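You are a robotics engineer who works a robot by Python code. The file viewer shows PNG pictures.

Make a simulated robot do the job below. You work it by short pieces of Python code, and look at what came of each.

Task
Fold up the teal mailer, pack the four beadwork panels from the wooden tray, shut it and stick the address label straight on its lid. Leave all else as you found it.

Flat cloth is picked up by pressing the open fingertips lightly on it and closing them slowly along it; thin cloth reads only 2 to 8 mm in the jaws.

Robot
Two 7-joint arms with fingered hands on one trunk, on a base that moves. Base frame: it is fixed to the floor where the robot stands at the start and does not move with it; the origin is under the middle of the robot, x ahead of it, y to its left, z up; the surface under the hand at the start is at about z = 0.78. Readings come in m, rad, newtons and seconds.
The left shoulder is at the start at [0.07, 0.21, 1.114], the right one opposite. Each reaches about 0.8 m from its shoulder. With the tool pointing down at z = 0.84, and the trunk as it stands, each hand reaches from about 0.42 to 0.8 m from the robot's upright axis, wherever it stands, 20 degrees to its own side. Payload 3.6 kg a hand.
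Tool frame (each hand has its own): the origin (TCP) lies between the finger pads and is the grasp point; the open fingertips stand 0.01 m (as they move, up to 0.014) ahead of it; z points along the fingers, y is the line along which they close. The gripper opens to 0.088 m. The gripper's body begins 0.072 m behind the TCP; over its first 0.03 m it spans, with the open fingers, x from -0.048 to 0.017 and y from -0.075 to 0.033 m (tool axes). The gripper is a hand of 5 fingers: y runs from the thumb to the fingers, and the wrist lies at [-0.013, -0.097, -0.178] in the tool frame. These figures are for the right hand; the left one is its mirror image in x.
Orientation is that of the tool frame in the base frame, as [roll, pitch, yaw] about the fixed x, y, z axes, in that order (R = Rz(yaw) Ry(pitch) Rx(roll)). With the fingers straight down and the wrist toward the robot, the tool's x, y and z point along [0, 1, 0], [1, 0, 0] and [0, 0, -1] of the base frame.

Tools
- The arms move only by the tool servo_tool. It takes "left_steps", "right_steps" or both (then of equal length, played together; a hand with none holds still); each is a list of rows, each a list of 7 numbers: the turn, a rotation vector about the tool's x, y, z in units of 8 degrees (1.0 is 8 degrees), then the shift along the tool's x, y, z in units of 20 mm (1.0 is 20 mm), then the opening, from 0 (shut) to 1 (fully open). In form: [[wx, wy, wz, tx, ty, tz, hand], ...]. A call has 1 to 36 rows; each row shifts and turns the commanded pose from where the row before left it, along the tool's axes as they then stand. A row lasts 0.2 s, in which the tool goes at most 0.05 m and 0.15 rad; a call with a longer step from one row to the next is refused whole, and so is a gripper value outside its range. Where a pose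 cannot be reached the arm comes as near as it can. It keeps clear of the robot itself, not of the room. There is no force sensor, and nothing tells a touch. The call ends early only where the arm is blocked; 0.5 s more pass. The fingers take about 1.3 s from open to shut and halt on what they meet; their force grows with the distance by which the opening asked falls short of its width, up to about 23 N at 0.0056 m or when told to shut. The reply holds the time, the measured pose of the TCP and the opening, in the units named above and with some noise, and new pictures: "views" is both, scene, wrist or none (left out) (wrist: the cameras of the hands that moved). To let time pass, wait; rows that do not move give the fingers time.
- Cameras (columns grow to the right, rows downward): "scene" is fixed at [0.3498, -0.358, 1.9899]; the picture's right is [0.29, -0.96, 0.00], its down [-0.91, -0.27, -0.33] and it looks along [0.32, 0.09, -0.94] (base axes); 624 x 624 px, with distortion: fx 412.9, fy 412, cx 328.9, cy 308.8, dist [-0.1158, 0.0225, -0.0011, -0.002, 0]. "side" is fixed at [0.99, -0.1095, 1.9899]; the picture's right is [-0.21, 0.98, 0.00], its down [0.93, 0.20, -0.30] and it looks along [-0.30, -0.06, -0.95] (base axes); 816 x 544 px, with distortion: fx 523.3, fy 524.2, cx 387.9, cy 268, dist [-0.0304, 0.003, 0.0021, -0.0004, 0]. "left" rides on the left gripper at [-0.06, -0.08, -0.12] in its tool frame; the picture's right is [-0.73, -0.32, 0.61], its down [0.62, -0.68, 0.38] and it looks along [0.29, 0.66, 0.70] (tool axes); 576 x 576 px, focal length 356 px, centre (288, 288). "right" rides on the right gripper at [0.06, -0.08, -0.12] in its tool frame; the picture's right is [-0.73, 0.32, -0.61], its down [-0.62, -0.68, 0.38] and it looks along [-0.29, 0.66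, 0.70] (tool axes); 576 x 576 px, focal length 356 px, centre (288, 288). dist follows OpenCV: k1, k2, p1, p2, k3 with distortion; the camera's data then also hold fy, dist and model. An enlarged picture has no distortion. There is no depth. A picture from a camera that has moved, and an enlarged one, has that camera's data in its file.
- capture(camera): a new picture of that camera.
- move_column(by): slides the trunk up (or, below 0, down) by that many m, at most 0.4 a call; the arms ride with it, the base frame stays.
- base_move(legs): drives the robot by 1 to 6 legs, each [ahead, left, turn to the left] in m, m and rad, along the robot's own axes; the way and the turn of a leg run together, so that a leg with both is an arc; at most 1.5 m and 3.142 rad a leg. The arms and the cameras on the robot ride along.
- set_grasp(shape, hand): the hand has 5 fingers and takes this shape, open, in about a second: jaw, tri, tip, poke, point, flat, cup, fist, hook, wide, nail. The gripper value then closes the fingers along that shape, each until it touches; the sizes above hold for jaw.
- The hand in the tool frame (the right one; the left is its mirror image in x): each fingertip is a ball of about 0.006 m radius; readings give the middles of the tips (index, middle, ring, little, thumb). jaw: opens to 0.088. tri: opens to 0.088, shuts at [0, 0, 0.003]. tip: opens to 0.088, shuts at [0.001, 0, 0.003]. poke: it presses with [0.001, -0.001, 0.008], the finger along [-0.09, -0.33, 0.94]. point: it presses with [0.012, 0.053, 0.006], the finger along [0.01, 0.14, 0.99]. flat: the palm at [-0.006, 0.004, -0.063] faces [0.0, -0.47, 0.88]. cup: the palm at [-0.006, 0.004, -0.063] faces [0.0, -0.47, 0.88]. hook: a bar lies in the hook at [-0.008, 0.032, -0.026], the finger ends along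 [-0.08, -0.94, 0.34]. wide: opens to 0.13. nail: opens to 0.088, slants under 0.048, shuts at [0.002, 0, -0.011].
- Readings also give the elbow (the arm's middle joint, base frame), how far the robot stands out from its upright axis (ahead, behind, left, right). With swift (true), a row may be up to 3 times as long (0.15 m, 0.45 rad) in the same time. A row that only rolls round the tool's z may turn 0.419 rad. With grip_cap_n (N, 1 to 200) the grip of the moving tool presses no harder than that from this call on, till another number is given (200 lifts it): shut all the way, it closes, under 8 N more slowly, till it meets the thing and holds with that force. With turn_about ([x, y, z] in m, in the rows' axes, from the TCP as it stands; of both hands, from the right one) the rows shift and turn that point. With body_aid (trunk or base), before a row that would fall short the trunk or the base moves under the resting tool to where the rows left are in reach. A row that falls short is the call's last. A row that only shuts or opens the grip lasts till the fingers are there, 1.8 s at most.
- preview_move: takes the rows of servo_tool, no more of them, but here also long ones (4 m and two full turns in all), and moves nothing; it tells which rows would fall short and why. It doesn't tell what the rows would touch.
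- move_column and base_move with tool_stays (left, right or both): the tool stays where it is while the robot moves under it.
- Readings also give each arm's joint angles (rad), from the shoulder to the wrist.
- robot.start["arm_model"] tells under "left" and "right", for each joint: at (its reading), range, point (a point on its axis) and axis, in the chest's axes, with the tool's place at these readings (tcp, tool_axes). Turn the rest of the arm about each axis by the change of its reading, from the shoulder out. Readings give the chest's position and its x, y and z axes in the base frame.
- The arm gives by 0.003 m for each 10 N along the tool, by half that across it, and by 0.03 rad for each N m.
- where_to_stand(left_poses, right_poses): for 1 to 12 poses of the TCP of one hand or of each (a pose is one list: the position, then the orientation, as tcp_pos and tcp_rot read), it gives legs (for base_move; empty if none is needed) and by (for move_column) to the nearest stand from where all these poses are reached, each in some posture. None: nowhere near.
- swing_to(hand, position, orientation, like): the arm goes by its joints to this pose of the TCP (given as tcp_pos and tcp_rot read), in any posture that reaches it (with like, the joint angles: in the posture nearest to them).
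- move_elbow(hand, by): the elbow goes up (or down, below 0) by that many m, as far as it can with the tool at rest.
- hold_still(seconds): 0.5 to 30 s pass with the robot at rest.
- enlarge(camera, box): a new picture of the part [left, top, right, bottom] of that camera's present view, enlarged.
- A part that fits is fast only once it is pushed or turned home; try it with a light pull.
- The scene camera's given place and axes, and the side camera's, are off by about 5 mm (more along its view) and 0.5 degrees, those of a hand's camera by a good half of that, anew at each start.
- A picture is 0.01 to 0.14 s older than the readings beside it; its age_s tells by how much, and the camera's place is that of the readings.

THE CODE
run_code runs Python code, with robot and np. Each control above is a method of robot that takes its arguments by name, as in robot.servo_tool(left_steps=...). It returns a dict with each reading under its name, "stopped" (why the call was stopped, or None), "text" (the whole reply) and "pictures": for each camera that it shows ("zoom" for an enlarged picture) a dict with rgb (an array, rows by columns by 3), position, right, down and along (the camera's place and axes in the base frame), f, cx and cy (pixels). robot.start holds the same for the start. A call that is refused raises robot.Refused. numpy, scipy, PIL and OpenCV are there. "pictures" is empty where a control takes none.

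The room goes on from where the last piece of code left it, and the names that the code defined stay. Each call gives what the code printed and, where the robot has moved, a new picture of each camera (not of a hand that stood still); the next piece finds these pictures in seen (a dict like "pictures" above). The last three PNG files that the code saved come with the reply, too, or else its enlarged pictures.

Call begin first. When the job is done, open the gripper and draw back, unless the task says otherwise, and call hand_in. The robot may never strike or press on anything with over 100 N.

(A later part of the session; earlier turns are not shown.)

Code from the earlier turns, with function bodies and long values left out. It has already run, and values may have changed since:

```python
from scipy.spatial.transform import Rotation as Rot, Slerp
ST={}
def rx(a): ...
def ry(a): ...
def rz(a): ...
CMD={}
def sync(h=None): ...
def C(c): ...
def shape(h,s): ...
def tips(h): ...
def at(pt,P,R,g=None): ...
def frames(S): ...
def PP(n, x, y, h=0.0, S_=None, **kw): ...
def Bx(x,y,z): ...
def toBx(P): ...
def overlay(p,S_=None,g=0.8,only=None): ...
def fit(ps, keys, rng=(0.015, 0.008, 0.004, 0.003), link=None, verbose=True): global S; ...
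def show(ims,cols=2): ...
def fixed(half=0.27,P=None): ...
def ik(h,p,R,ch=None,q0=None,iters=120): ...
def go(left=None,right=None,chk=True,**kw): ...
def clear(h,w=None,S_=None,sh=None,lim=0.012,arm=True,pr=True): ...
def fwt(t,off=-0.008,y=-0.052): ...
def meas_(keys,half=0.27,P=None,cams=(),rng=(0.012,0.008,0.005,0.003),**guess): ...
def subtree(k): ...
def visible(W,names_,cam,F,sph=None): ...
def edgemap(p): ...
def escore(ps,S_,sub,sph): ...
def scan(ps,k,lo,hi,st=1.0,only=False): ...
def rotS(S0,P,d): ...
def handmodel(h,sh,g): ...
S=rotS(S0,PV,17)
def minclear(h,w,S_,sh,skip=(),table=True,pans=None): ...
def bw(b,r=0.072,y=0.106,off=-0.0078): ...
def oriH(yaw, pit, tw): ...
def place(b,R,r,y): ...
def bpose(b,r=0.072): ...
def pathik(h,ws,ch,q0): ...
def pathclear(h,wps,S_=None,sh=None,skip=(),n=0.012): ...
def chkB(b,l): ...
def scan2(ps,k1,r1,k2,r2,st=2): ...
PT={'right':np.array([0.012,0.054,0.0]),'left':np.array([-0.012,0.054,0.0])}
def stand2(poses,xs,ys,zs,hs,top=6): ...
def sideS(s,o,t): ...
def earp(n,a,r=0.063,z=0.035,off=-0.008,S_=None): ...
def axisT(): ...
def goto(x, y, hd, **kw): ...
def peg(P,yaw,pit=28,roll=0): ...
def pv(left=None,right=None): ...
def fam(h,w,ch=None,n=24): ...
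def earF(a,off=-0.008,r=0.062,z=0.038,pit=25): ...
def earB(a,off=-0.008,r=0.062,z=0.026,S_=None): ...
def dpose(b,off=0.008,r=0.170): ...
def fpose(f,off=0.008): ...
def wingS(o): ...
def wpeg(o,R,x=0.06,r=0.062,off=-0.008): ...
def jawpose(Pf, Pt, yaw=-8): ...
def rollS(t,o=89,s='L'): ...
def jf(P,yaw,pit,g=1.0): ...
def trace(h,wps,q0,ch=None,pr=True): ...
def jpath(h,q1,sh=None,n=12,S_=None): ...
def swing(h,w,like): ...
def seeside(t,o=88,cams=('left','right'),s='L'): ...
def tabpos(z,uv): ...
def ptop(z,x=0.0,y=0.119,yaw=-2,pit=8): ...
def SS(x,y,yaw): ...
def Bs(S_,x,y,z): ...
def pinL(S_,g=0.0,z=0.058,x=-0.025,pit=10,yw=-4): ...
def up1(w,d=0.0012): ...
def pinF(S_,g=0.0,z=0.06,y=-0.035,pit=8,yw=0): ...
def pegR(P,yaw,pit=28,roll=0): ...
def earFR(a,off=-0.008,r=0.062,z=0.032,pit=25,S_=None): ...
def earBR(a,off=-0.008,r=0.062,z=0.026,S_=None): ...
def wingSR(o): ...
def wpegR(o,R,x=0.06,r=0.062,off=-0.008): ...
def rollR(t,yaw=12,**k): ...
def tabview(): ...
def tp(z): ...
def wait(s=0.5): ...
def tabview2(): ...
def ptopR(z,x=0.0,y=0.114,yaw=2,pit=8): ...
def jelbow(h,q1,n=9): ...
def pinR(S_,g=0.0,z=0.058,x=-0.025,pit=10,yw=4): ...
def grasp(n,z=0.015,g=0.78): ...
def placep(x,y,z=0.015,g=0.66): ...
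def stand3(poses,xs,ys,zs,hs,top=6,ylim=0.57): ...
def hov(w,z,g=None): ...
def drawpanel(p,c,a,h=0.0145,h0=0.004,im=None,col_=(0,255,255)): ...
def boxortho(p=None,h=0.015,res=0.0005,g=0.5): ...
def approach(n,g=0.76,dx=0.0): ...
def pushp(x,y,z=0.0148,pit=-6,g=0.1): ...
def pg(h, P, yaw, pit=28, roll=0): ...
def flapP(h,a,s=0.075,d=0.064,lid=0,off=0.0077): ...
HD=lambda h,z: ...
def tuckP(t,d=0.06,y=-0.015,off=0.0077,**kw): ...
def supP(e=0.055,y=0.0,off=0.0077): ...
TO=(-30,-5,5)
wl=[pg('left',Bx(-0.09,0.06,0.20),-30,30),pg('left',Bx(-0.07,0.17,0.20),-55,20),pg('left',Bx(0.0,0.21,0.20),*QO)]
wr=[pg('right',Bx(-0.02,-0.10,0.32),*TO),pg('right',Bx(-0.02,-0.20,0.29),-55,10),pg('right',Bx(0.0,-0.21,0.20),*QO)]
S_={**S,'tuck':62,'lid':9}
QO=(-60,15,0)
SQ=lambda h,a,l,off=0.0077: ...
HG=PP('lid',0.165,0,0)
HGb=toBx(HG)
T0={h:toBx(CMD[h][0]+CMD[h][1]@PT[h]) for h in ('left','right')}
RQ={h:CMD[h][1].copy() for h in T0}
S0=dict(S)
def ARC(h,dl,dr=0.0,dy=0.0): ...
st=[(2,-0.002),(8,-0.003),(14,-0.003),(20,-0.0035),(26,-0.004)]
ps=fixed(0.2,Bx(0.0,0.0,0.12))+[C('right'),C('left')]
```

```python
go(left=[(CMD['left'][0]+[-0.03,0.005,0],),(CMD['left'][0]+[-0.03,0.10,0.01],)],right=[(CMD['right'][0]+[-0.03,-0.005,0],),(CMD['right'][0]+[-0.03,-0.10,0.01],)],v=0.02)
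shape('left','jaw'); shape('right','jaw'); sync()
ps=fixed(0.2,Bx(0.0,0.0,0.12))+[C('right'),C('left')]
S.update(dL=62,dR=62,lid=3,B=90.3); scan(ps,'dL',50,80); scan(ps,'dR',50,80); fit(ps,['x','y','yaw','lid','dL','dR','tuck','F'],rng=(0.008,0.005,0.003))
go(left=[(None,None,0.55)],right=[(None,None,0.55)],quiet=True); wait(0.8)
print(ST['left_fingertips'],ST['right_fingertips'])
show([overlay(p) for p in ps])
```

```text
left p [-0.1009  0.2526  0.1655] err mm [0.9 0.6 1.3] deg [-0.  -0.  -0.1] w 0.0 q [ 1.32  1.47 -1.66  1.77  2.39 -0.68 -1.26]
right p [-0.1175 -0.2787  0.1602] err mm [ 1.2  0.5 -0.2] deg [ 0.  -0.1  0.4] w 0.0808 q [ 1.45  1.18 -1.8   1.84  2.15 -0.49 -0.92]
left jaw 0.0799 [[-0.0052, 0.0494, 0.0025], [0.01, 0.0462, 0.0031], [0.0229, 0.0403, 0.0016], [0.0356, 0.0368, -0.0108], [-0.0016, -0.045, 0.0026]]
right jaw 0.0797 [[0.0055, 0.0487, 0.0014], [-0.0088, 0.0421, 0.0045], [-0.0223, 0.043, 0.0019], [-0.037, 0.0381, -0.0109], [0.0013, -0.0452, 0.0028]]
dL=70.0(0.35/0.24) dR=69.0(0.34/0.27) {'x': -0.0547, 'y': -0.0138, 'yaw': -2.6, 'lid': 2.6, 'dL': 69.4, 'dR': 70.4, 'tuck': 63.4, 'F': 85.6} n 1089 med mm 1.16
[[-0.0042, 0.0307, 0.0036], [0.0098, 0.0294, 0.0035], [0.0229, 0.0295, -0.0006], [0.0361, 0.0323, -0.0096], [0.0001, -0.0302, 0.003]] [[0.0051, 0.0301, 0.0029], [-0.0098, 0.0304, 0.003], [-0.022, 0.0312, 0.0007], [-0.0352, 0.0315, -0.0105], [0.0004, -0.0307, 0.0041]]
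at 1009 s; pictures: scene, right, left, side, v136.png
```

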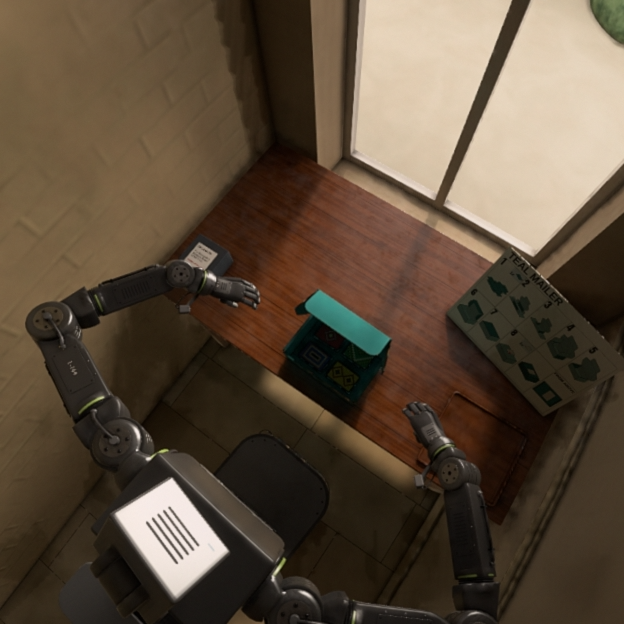

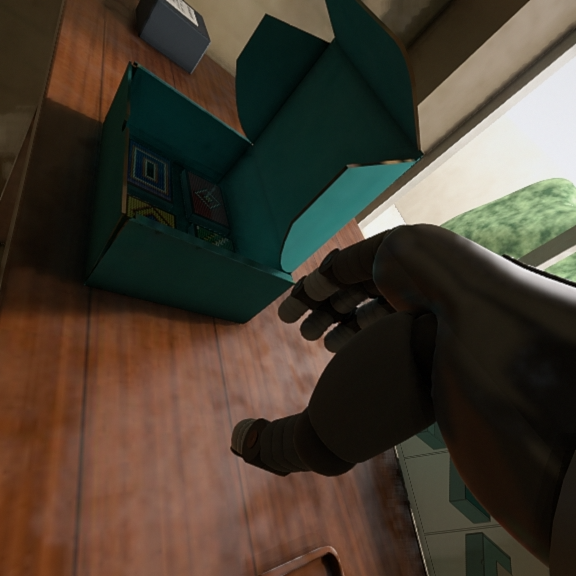

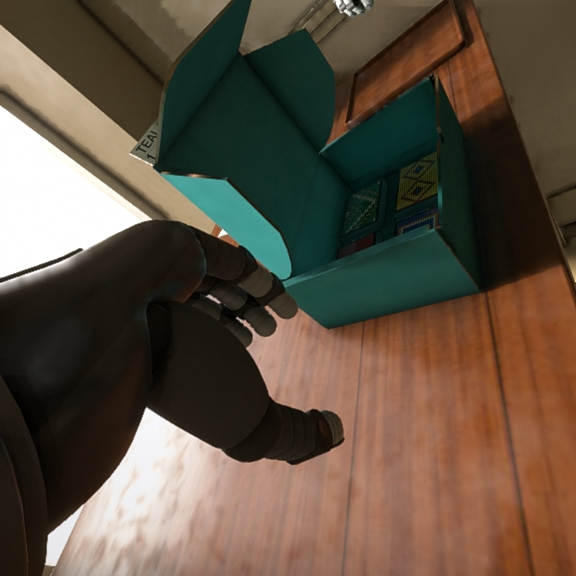

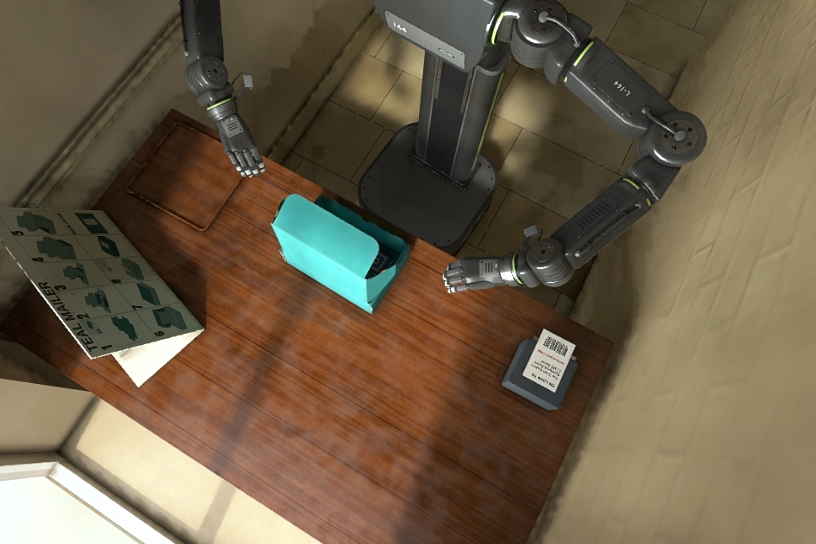

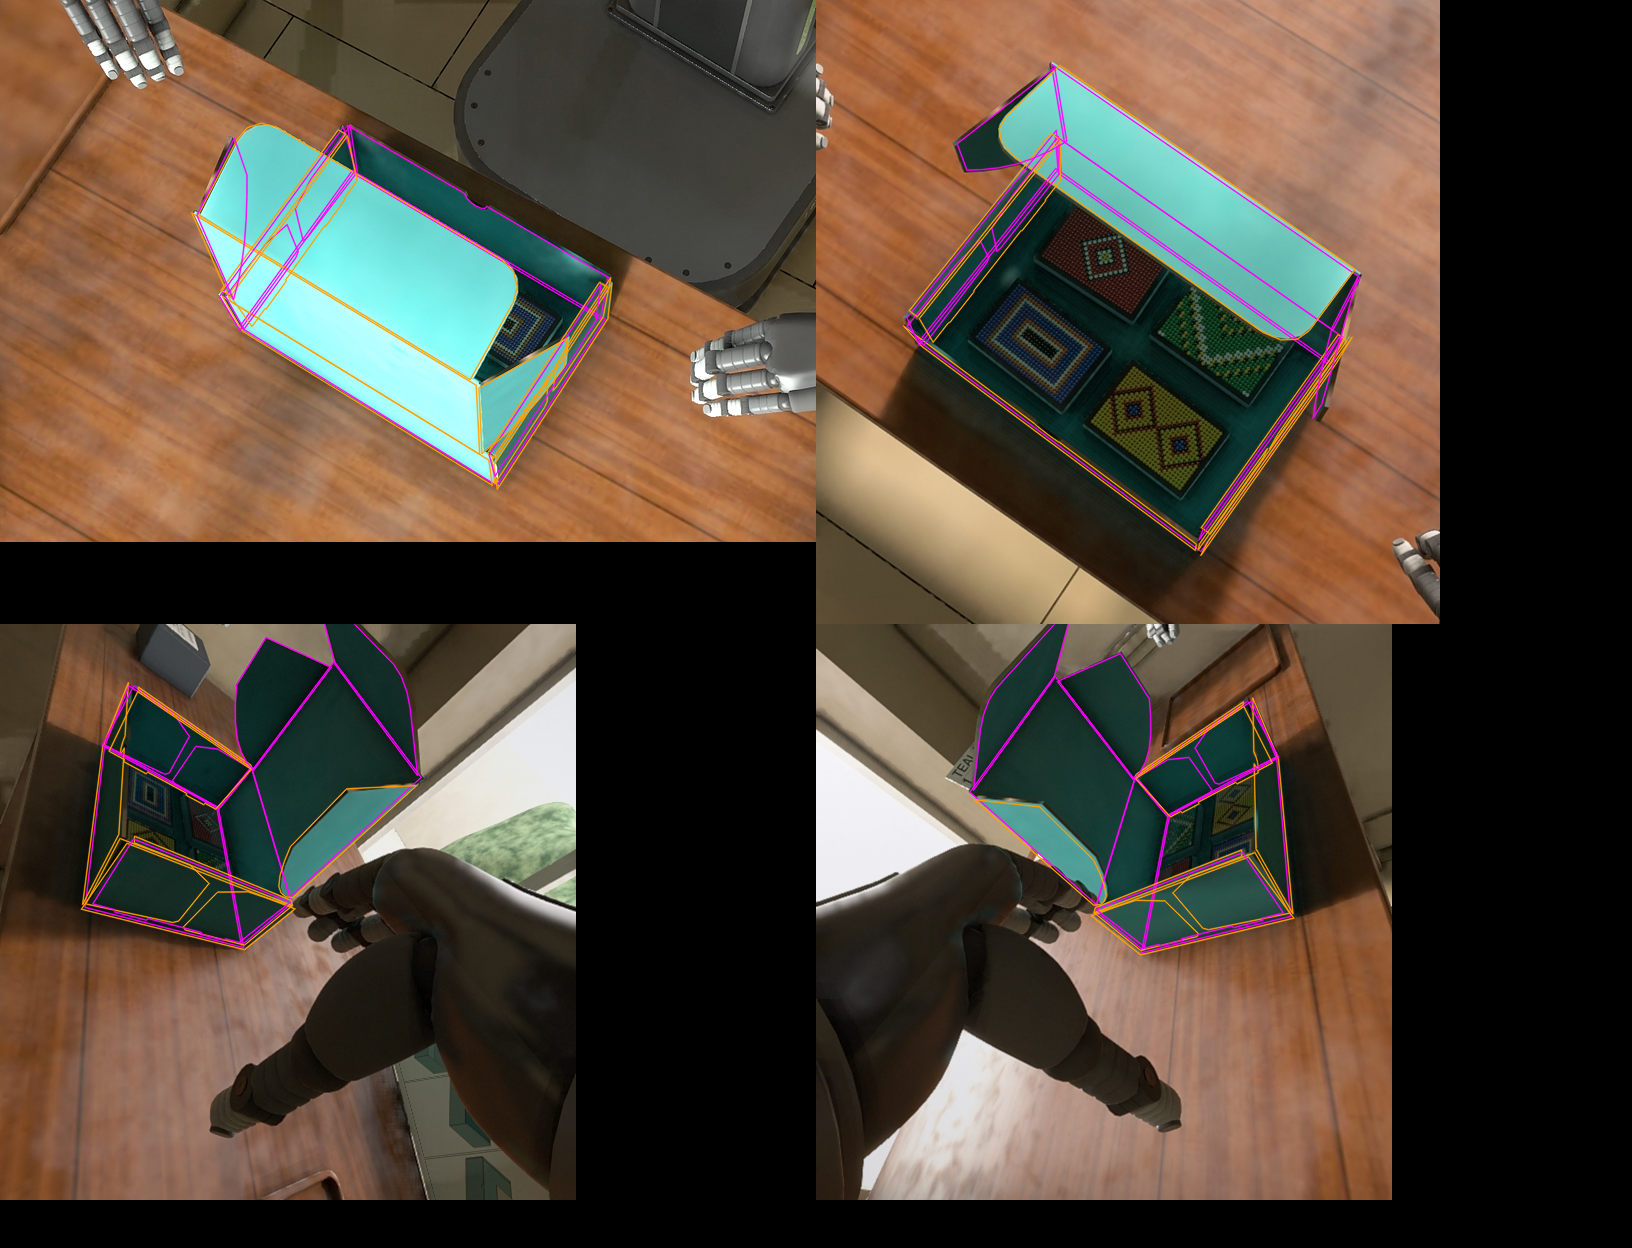

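```python
def HS(h,lid,beta=25,gamma=20,s=0.112,d=0.048,out=0.0,back=0.0,a=95,S_=None):
    S_=S_ or S; tot=S_['B']+lid-90
    R=np.array([[0,1,0],[0,0,-1],[-1,0,0]],float)   # columns: x,y,z of the left tool, lid upright, box axes
    R=rx(beta)@R
    k=R[:,0]; R=Rot.from_rotvec(k*np.radians(gamma)).as_matrix()@R
    ty=(d+0.0080)/2/np.cos(np.radians(gamma)); g=(ty-0.0065)/0.0435
    Pt=np.array([-d+back,0.1125+0.0080+d/np.tan(np.radians(a))+out,s])
    p=Pt-R@[0,-ty,0.0035]
    Q=ry(-tot); p=Q@p; R=Q@R
    if h=='right': M=np.diag([1,-1,1.]); p=M@p; R=M@R@np.diag([-1,1,1.])
    hg=PP('lid',0.165,0,0,S_=S_); Z_=rz(S_['yaw'])
    return (hg+Z_@p,Z_@R,g)
w_=HS('left',0); print(np.round(w_[1],2),w_[2],toBx(w_[0]))
for beta,gamma in ((25,20),(35,18),(15,18)):
  print('beta',beta,'gamma',gamma)
  for h in ('left','right'):
    n='dL' if h=='left' else 'dR'; q=None
    for l in (3,30,57):
        w_=HS(h,l,beta,gamma); S_={**S,n:95,'lid':l}
        q,e,m,el=ik(h,w_[0],w_[1],None,q)
        print(l,'ik %.3f m %.2f'%(e,m),np.round(q,2),np.round(el,2),end=' '); clear(h,w_,S_,'jaw',0.012)
```

```text
[[ 0.02  0.93 -0.38]
 [ 0.42 -0.35 -0.84]
 [-0.91 -0.14 -0.4 ]] 0.5355627041224262 [0.0617 0.11   0.194 ]
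beta 25 gamma 20
3 ik 0.000 m 0.38 [ 0.77  0.74 -0.7   1.21  2.04 -1.03  0.1 ] [-0.3   0.35  0.27] left f0/lid:0 f1/lid:0 f2/lid:1 th/dL:1 f2/dL:2 f1/dL:6 f0/dL:10 f3/dL:11 f3/lid:11
30 ik 0.000 m 0.51 [ 0.34  0.69 -0.3   1.51  1.96 -0.9  -0.34] [-0.38  0.35  0.21] left f0/lid:0 f1/lid:0 f2/lid:1 th/dL:1 f2/dL:2 f1/dL:6 f0/dL:10 f3/dL:11 f3/lid:11
57 ik 0.000 m 0.40 [ 0.12  0.46 -0.03  1.49  2.04 -1.01 -1.03] [-0.43  0.3   0.16] left f0/lid:0 f1/lid:0 f2/lid:1 th/dL:1 f2/dL:2 f1/dL:6 f0/dL:10 f3/dL:11 f3/lid:11
3 ik 0.000 m 0.51 [ 0.89  0.5  -0.86  1.2   1.91 -0.9   0.22] [-0.33 -0.4   0.27] right f0/lid:0 f1/lid:0 f2/lid:1 th/dR:1 f2/dR:2 f1/dR:6 f0/dR:10 f3/dR:11 f3/lid:11
30 ik 0.000 m 0.72 [ 0.54  0.54 -0.64  1.51  1.85 -0.7  -0.22] [-0.4  -0.41  0.21] right f0/lid:0 f1/lid:0 f2/lid:1 th/dR:1 f2/dR:2 f1/dR:6 f0/dR:10 f3/dR:11 f3/lid:11
57 ik 0.000 m 0.58 [ 0.23  0.32 -0.3   1.5   1.92 -0.83 -0.99] [-0.46 -0.35  0.15] right f0/lid:0 f1/lid:0 f2/lid:1 th/dR:1 f2/dR:2 f1/dR:6 f0/dR:10 f3/dR:11 f3/lid:11
beta 35 gamma 18
3 ik 0.000 m 0.52 [ 0.9   0.85 -0.92  1.35  1.97 -0.89  0.23] [-0.3   0.37  0.31] left f0/lid:0 f1/lid:0 th/dL:1 f1/dL:2 f2/dL:3 f2/lid:3 f0/dL:8
30 ik 0.000 m 0.78 [ 0.36  0.86 -0.47  1.68  1.85 -0.63 -0.16] [-0.39  0.38  0.24] left f0/lid:0 f1/lid:0 th/dL:1 f1/dL:2 f2/dL:3 f2/lid:3 f0/dL:8
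57 ik 0.000 m 0.60 [ 0.01  0.45  0.    1.66  1.9  -0.81 -0.97] [-0.46  0.3   0.15] left f0/lid:0 f1/lid:0 th/dL:1 f1/dL:2 f2/dL:3 f2/lid:3 f0/dL:8
3 ik 0.000 m 0.65 [ 1.05  0.6  -1.14  1.31  1.85 -0.77  0.41] [-0.32 -0.42  0.31] right f0/lid:0 f1/lid:0 th/dR:1 f1/dR:2 f2/dR:3 f2/lid:3 f0/dR:8
30 ik 0.000 m 0.85 [ 0.77  0.75 -1.06  1.67  1.68 -0.35  0.14] [-0.38 -0.46  0.27] right f0/lid:0 f1/lid:0 th/dR:1 f1/dR:2 f2/dR:3 f2/lid:3 f0/dR:8
57 ik 0.000 m 0.81 [ 0.17  0.41 -0.4   1.66  1.83 -0.54 -0.9 ] [-0.48 -0.37  0.15] right f0/lid:0 f1/lid:0 th/dR:1 f1/dR:2 f2/dR:3 f2/lid:3 f0/dR:8
beta 15 gamma 18
3 ik 0.000 m 0.33 [ 0.66  0.65 -0.5   1.15  2.09 -1.09  0.01] [-0.31  0.33  0.24] left f0/lid:0 f1/lid:0 f2/lid:1 th/dL:1 f2/dL:2 f1/dL:6 f3/dL:8 f3/lid:8 f0/dL:9
30 ik 0.000 m 0.36 [ 0.35  0.57 -0.21  1.36  2.09 -1.06 -0.49] [-0.37  0.32  0.19] left f0/lid:0 f1/lid:0 f2/lid:1 th/dL:1 f2/dL:2 f1/dL:6 f3/dL:8 f3/lid:8 f0/dL:9
57 ik 0.000 m 0.21 [ 0.22  0.45 -0.08  1.29  2.21 -1.2  -1.14] [-0.4   0.29  0.16] left f0/lid:0 f1/lid:0 f2/lid:1 th/dL:1 f2/dL:2 f1/dL:6 f3/dL:8 f3/lid:8 f0/dL:9
3 ik 0.000 m 0.46 [ 0.76  0.42 -0.65  1.15  1.95 -0.95  0.1 ] [-0.34 -0.38  0.24] right f0/lid:0 f1/lid:0 f2/lid:1 th/dR:1 f2/dR:2 f1/dR:6 f3/dR:8 f3/lid:8 f0/dR:9
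30 ik 0.000 m 0.51 [ 0.46  0.38 -0.42  1.37  1.94 -0.91 -0.42] [-0.4  -0.37  0.18] right f0/lid:0 f1/lid:0 f2/lid:1 th/dR:1 f2/dR:2 f1/dR:6 f3/dR:8 f3/lid:8 f0/dR:9
57 ik 0.000 m 0.35 [ 0.3   0.25 -0.24  1.31  2.05 -1.07 -1.12] [-0.43 -0.33  0.15] right f0/lid:0 f1/lid:0 f2/lid:1 th/dR:1 f2/dR:2 f1/dR:6 f3/dR:8 f3/lid:8 f0/dR:9
at 1009 s; pictures: none, as the robot has not moved
```

```python
KW=dict(beta=28,gamma=21,s=0.117)
l0=S['lid']
W={h:[HS(h,l0,out=0.10,back=0.006,**KW),HS(h,l0,out=0.04,back=0.006,**KW)] for h in ('left','right')}
for h in W: pathclear(h,W[h])
if pv(left=W['left'],right=W['right']):
    go(left=W['left'],right=W['right'],v=0.02); wait(0.5); sync()
    go(left=[HS('left',l0,out=0.0,back=0.004,**KW)],right=[HS('right',l0,out=0.0,back=0.004,**KW)],v=0.007); wait(0.5)
    ps=fixed(0.2,Bx(0.0,0.0,0.12))+[C('right'),C('left')]
    S.update(dL=95,dR=95); fit(ps,['x','y','yaw','lid','dL','dR'],rng=(0.008,0.005,0.003))
    for h,n in (('left','dL'),('right','dR')):
        R_,t_=frames(S)[n]; R2,t2=frames(S)['lid']; print('thumb in flap',(tips(h)[4]-t_)@R_,'fingers in lid',np.round((tips(h)[:3]-t2)@R2,4).tolist())
    show([overlay(p) for p in ps])
```

```text
left min clear 19.2 mm f0 dL at 22 / 22
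right min clear 19.2 mm f0 dR at 22 / 22
12 rows: every row is in reach
left p [0.0147 0.1333 0.197 ] err mm [-0.   0.5 -0.7] deg [ 0.1 -0.1 -0.1] w 0.0477 q [ 1.1   0.9  -1.26  1.14  2.48 -0.96 -0.1 ]
right p [ 0.0022 -0.1669  0.198 ] err mm [ 1.2 -0.6  0.3] deg [-0.2 -0.2 -0.1] w 0.0479 q [ 1.17  0.65 -1.35  1.16  2.37 -0.8   0.04]
left p [0.0094 0.0928 0.1979] err mm [-1.5 -0.1  0.3] deg [ 0.2 -0.1 -0.2] w 0.0488 q [ 1.1   0.88 -1.27  1.24  2.42 -0.86 -0.02]
right p [ 0.0001 -0.1254  0.1978] err mm [-0.7  0.8  0.2] deg [ 0.2  0.2 -0.1] w 0.0482 q [ 1.19  0.6  -1.4   1.2   2.36 -0.71  0.1 ]
{'x': -0.0552, 'y': -0.0134, 'yaw': -2.5, 'lid': 1.9, 'dL': 92.5, 'dR': 85.9} n 916 med mm 1.26
thumb in flap [ 0.282   0.1593 -0.0057] fingers in lid [[0.276, 0.0942, -0.0103], [0.2639, 0.1013, -0.0093], [0.2542, 0.1108, -0.0111]]
thumb in flap [ 0.282  -0.1587 -0.0018] fingers in lid [[0.277, -0.0953, -0.0102], [0.2638, -0.1021, -0.0106], [0.2533, -0.1109, -0.0111]]
at 1015 s; pictures: scene, right, left, side, v137.png
```

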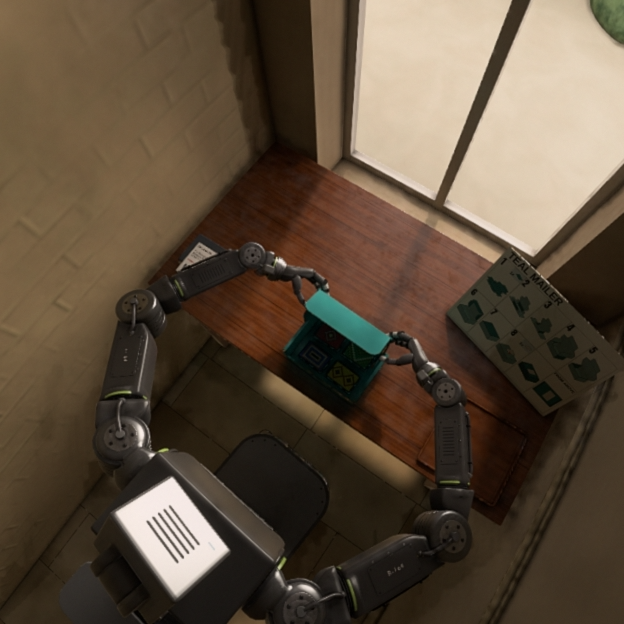

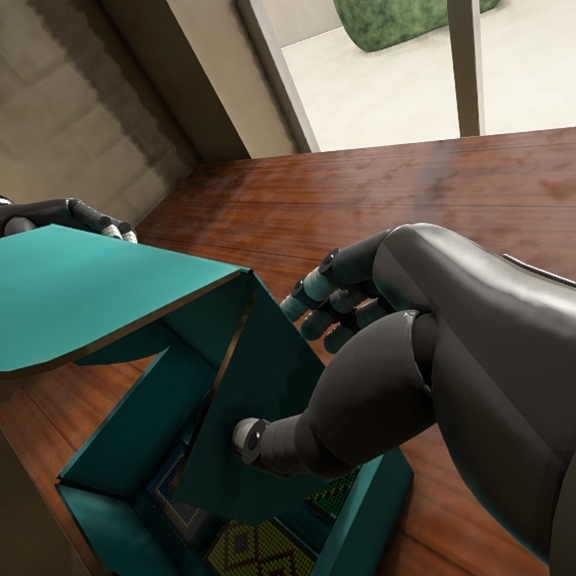

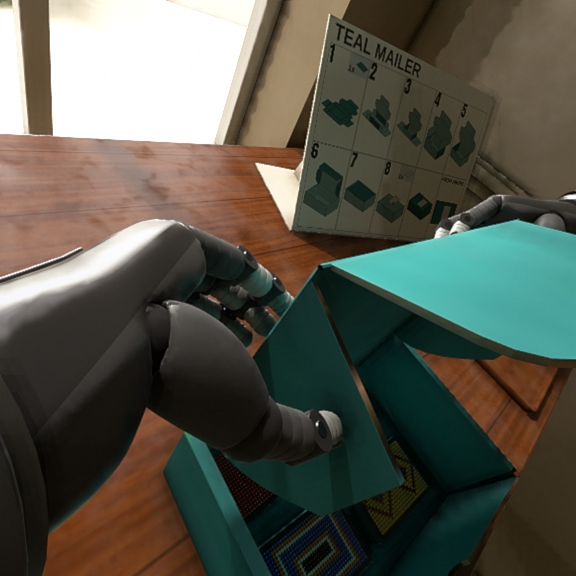

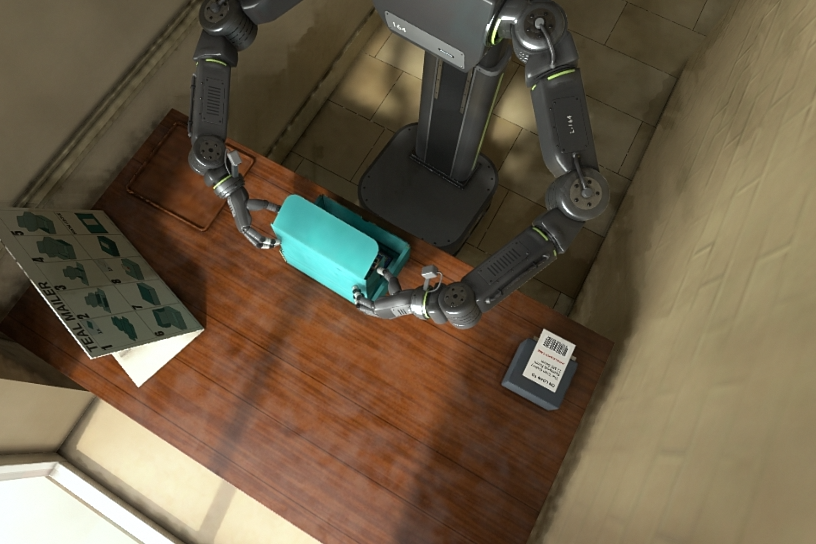

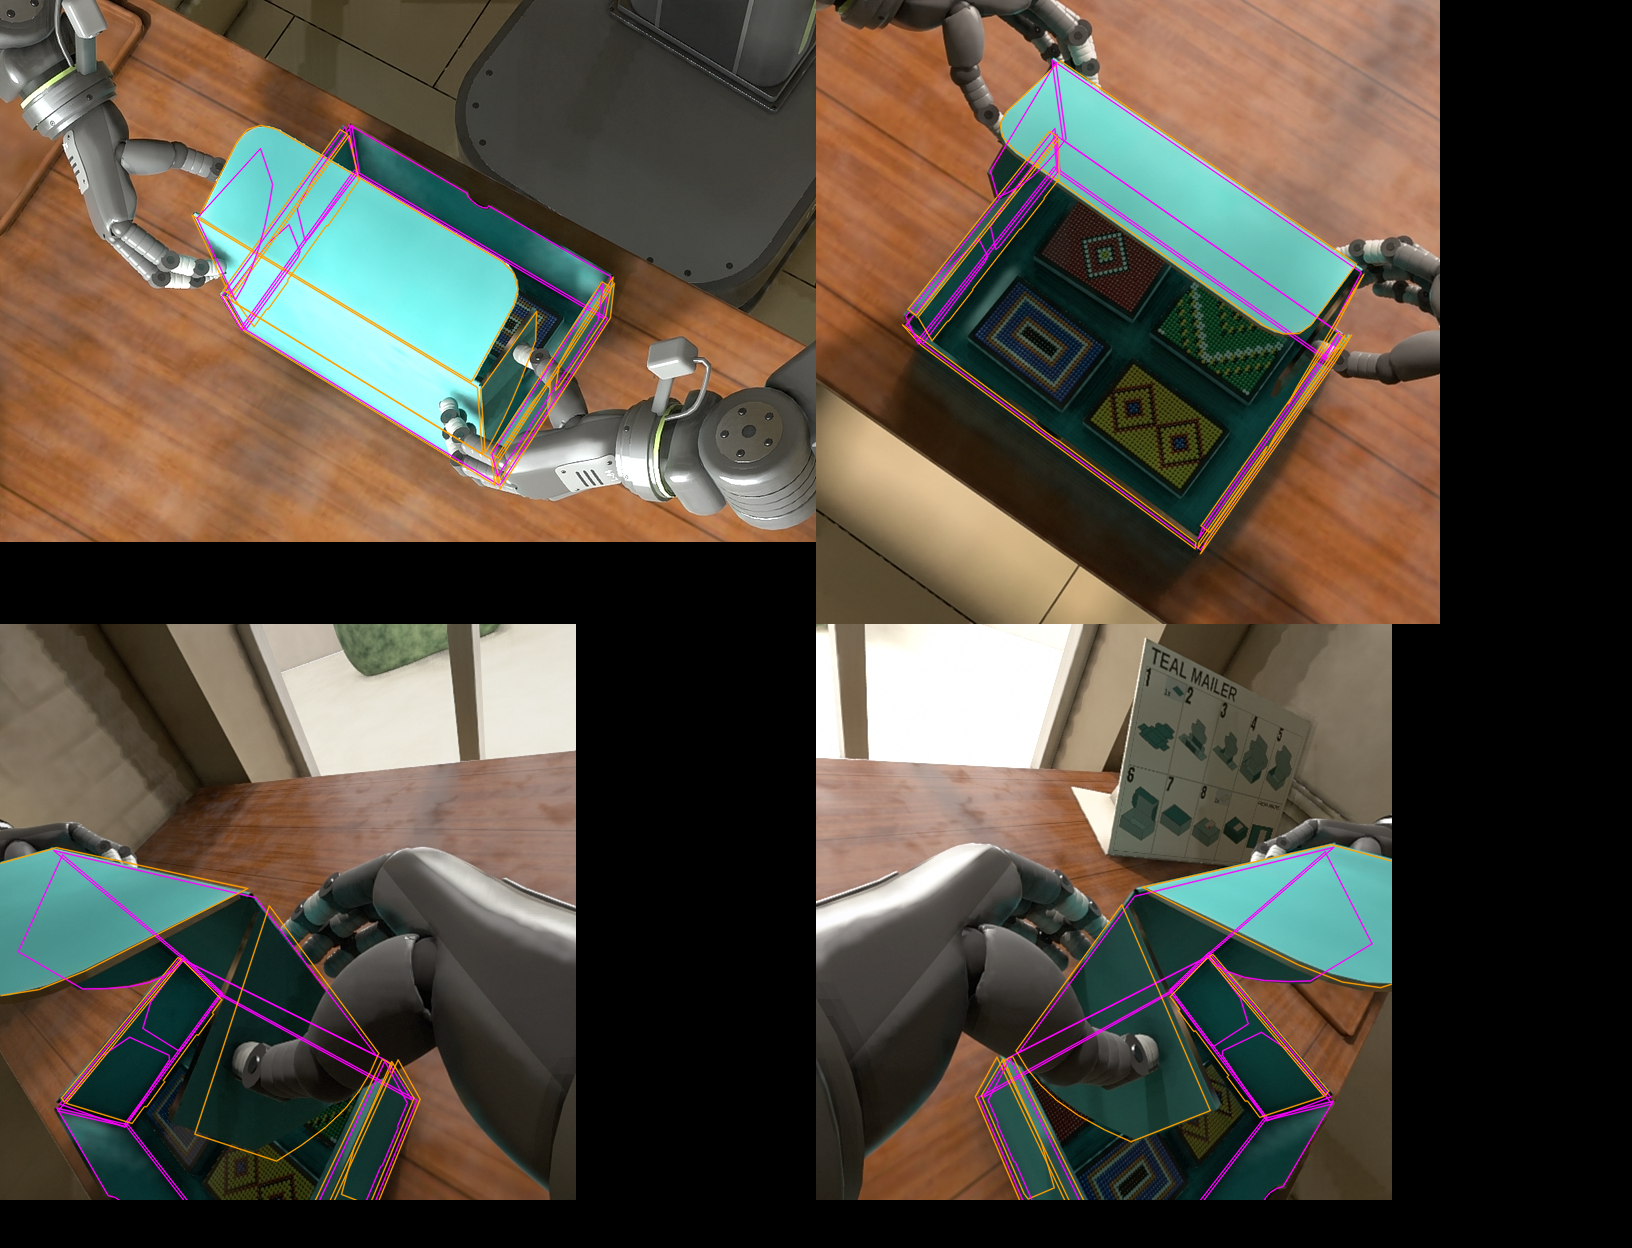

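```python
S.update(dL=95,dR=95); SH=dict(S)
def HS2(h,l,ds=0.0,out=-0.001,back=0.0): k=dict(KW); k['s']+=ds; return HS(h,l,out=out,back=back,S_=SH,**k)
st=[(3,0),(9,-0.001),(16,-0.002),(23,-0.0025),(30,-0.003)]
go(left=[HS2('left',*x) for x in st],right=[HS2('right',*x) for x in st],v=0.008); wait(0.5)
ps=fixed(0.2,Bx(0.0,0.0,0.10))+[C('right'),C('left')]
S['lid']=30; fit(ps,['x','y','yaw','lid'],rng=(0.015,0.012,0.008,0.005,0.003))
for h,n in (('left','dL'),('right','dR')):
    R_,t_=frames(S)[n]; R2,t2=frames(S)['lid']; print('thumb in flap',(tips(h)[4]-t_)@R_,'fingers in lid',np.round((tips(h)[:3]-t2)@R2,4).tolist())
show([overlay(p) for p in ps])
```

```text
left p [-0.0429  0.0945  0.1711] err mm [-1.6 -0.3  0.2] deg [ 0.2 -0.1  0.1] w 0.0444 q [ 0.67  1.02 -0.96  1.58  2.53 -0.55 -0.61]
right p [-0.0514 -0.1214  0.1717] err mm [-0.6  1.   0.8] deg [-0.2  0.2 -0.2] w 0.0371 q [ 0.86  0.76 -1.18  1.57  2.26 -0.39 -0.35]
{'x': -0.0598, 'y': -0.0137, 'yaw': -3.2, 'lid': 29.6} n 758 med mm 1.20
thumb in flap [ 0.2779  0.1523 -0.0044] fingers in lid [[0.2732, 0.0961, -0.005], [0.2611, 0.1036, -0.0048], [0.2505, 0.1123, -0.0078]]
thumb in flap [ 0.2754 -0.1513 -0.0043] fingers in lid [[0.2727, -0.0951, -0.0063], [0.2605, -0.1008, -0.0058], [0.2493, -0.1101, -0.006]]
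at 1018 s; pictures: scene, right, left, side, v138.png
```

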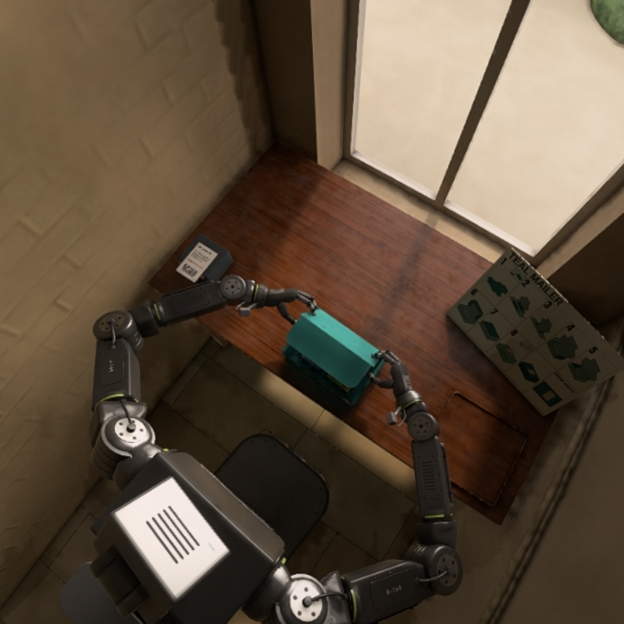

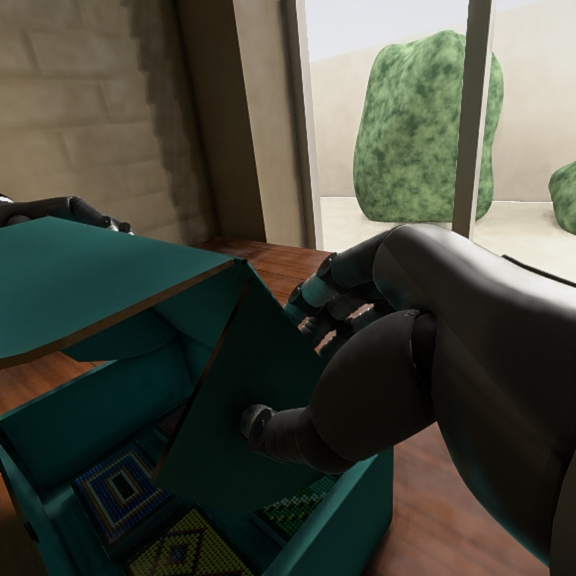

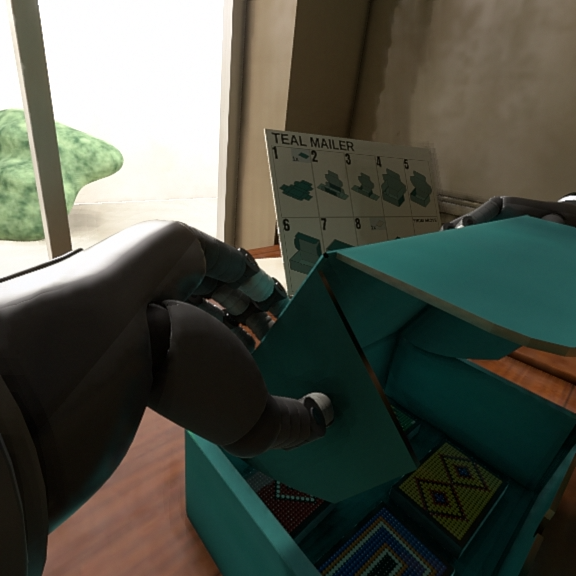

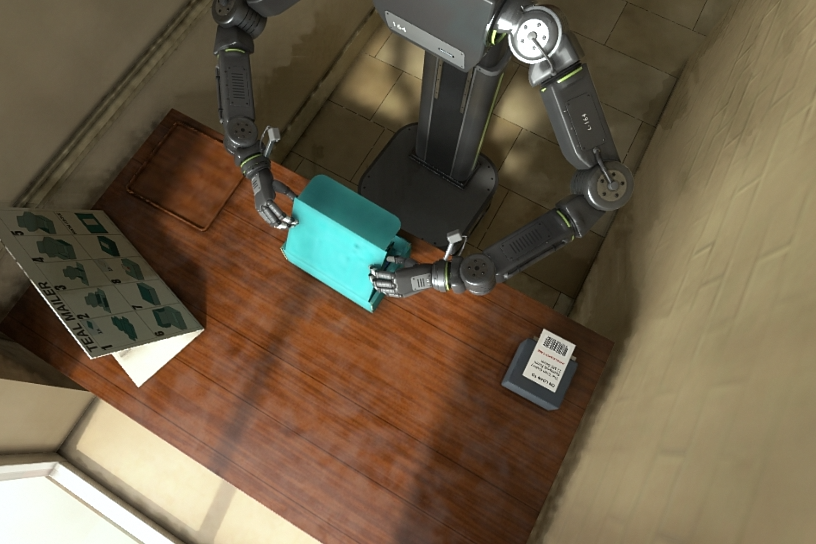

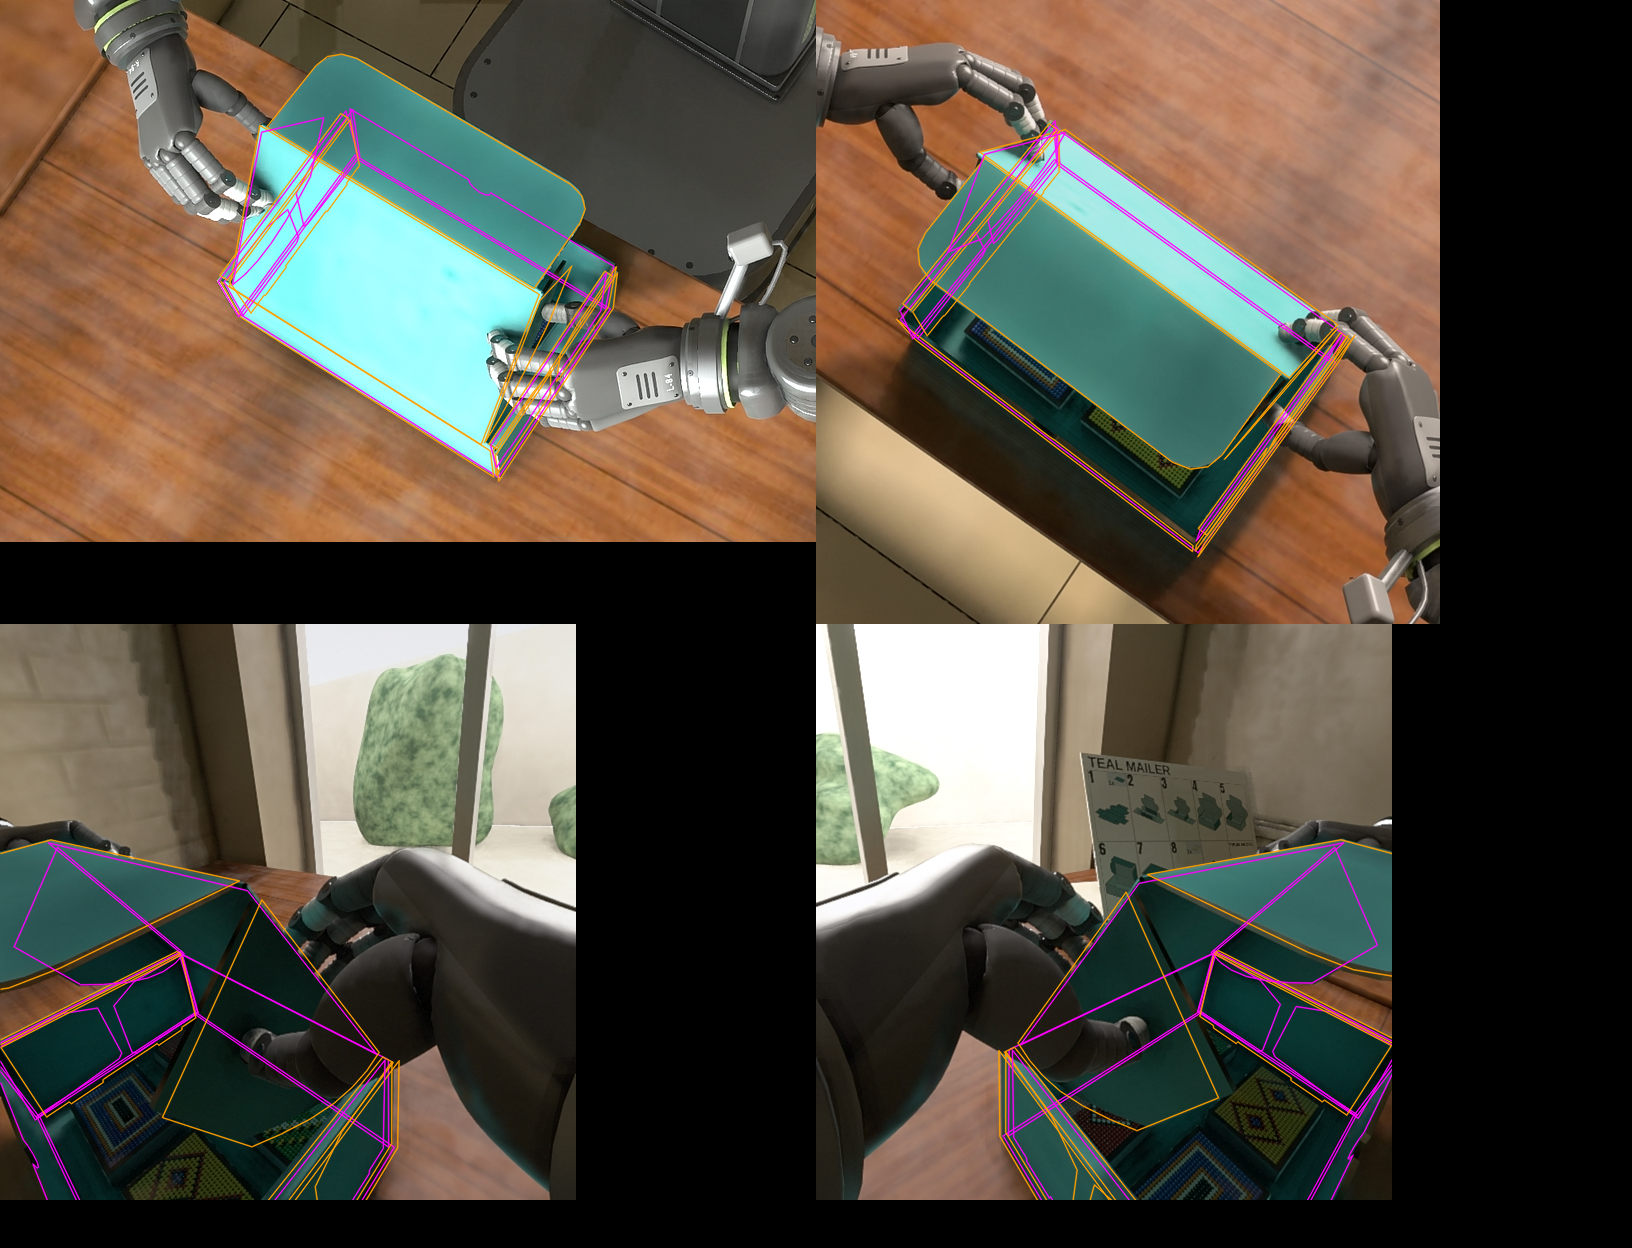

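```python
SH=dict(S); SH['lid']=30
st=[(34,-0.005,0.002),(41,-0.005,0.003),(48,-0.005,0.003),(55,-0.005,0.004),(58,-0.005,0.004)]
go(left=[HS2('left',*x) for x in st],right=[HS2('right',*x) for x in st],v=0.008); wait(0.5)
ps=fixed(0.2,Bx(0.0,0.0,0.10))+[C('right'),C('left')]
S['lid']=57; fit(ps,['x','y','yaw','lid'],rng=(0.015,0.012,0.008,0.005,0.003))
for h,n in (('left','dL'),('right','dR')):
    R_,t_=frames(S)[n]; R2,t2=frames(S)['lid']; print('thumb in flap',(tips(h)[4]-t_)@R_,'fingers in lid',np.round((tips(h)[:3]-t2)@R2,4).tolist())
show([overlay(p) for p in ps])
```

```text
left p [-0.0745  0.1011  0.1276] err mm [-0.   0.1  1.5] deg [-0.  -0.1  0.2] w 0.0391 q [ 0.13  0.75 -0.35  1.56  2.45 -0.73 -1.26]
right p [-0.088  -0.1264  0.1268] err mm [-0.7 -0.3  0.7] deg [ 0.1  0.2 -0.1] w 0.0474 q [ 0.32  0.6  -0.66  1.61  2.33 -0.49 -1.19]
{'x': -0.0617, 'y': -0.0133, 'yaw': -2.7, 'lid': 57.4} n 580 med mm 1.23
thumb in flap [ 0.273   0.1546 -0.0123] fingers in lid [[0.2694, 0.0991, -0.0066], [0.2579, 0.1067, -0.0063], [0.2473, 0.1167, -0.0087]]
thumb in flap [ 0.2764 -0.1606 -0.0122] fingers in lid [[0.2713, -0.0994, -0.0078], [0.2588, -0.1063, -0.0059], [0.2477, -0.1147, -0.0082]]
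at 1022 s; pictures: scene, right, left, side, v139.png
```

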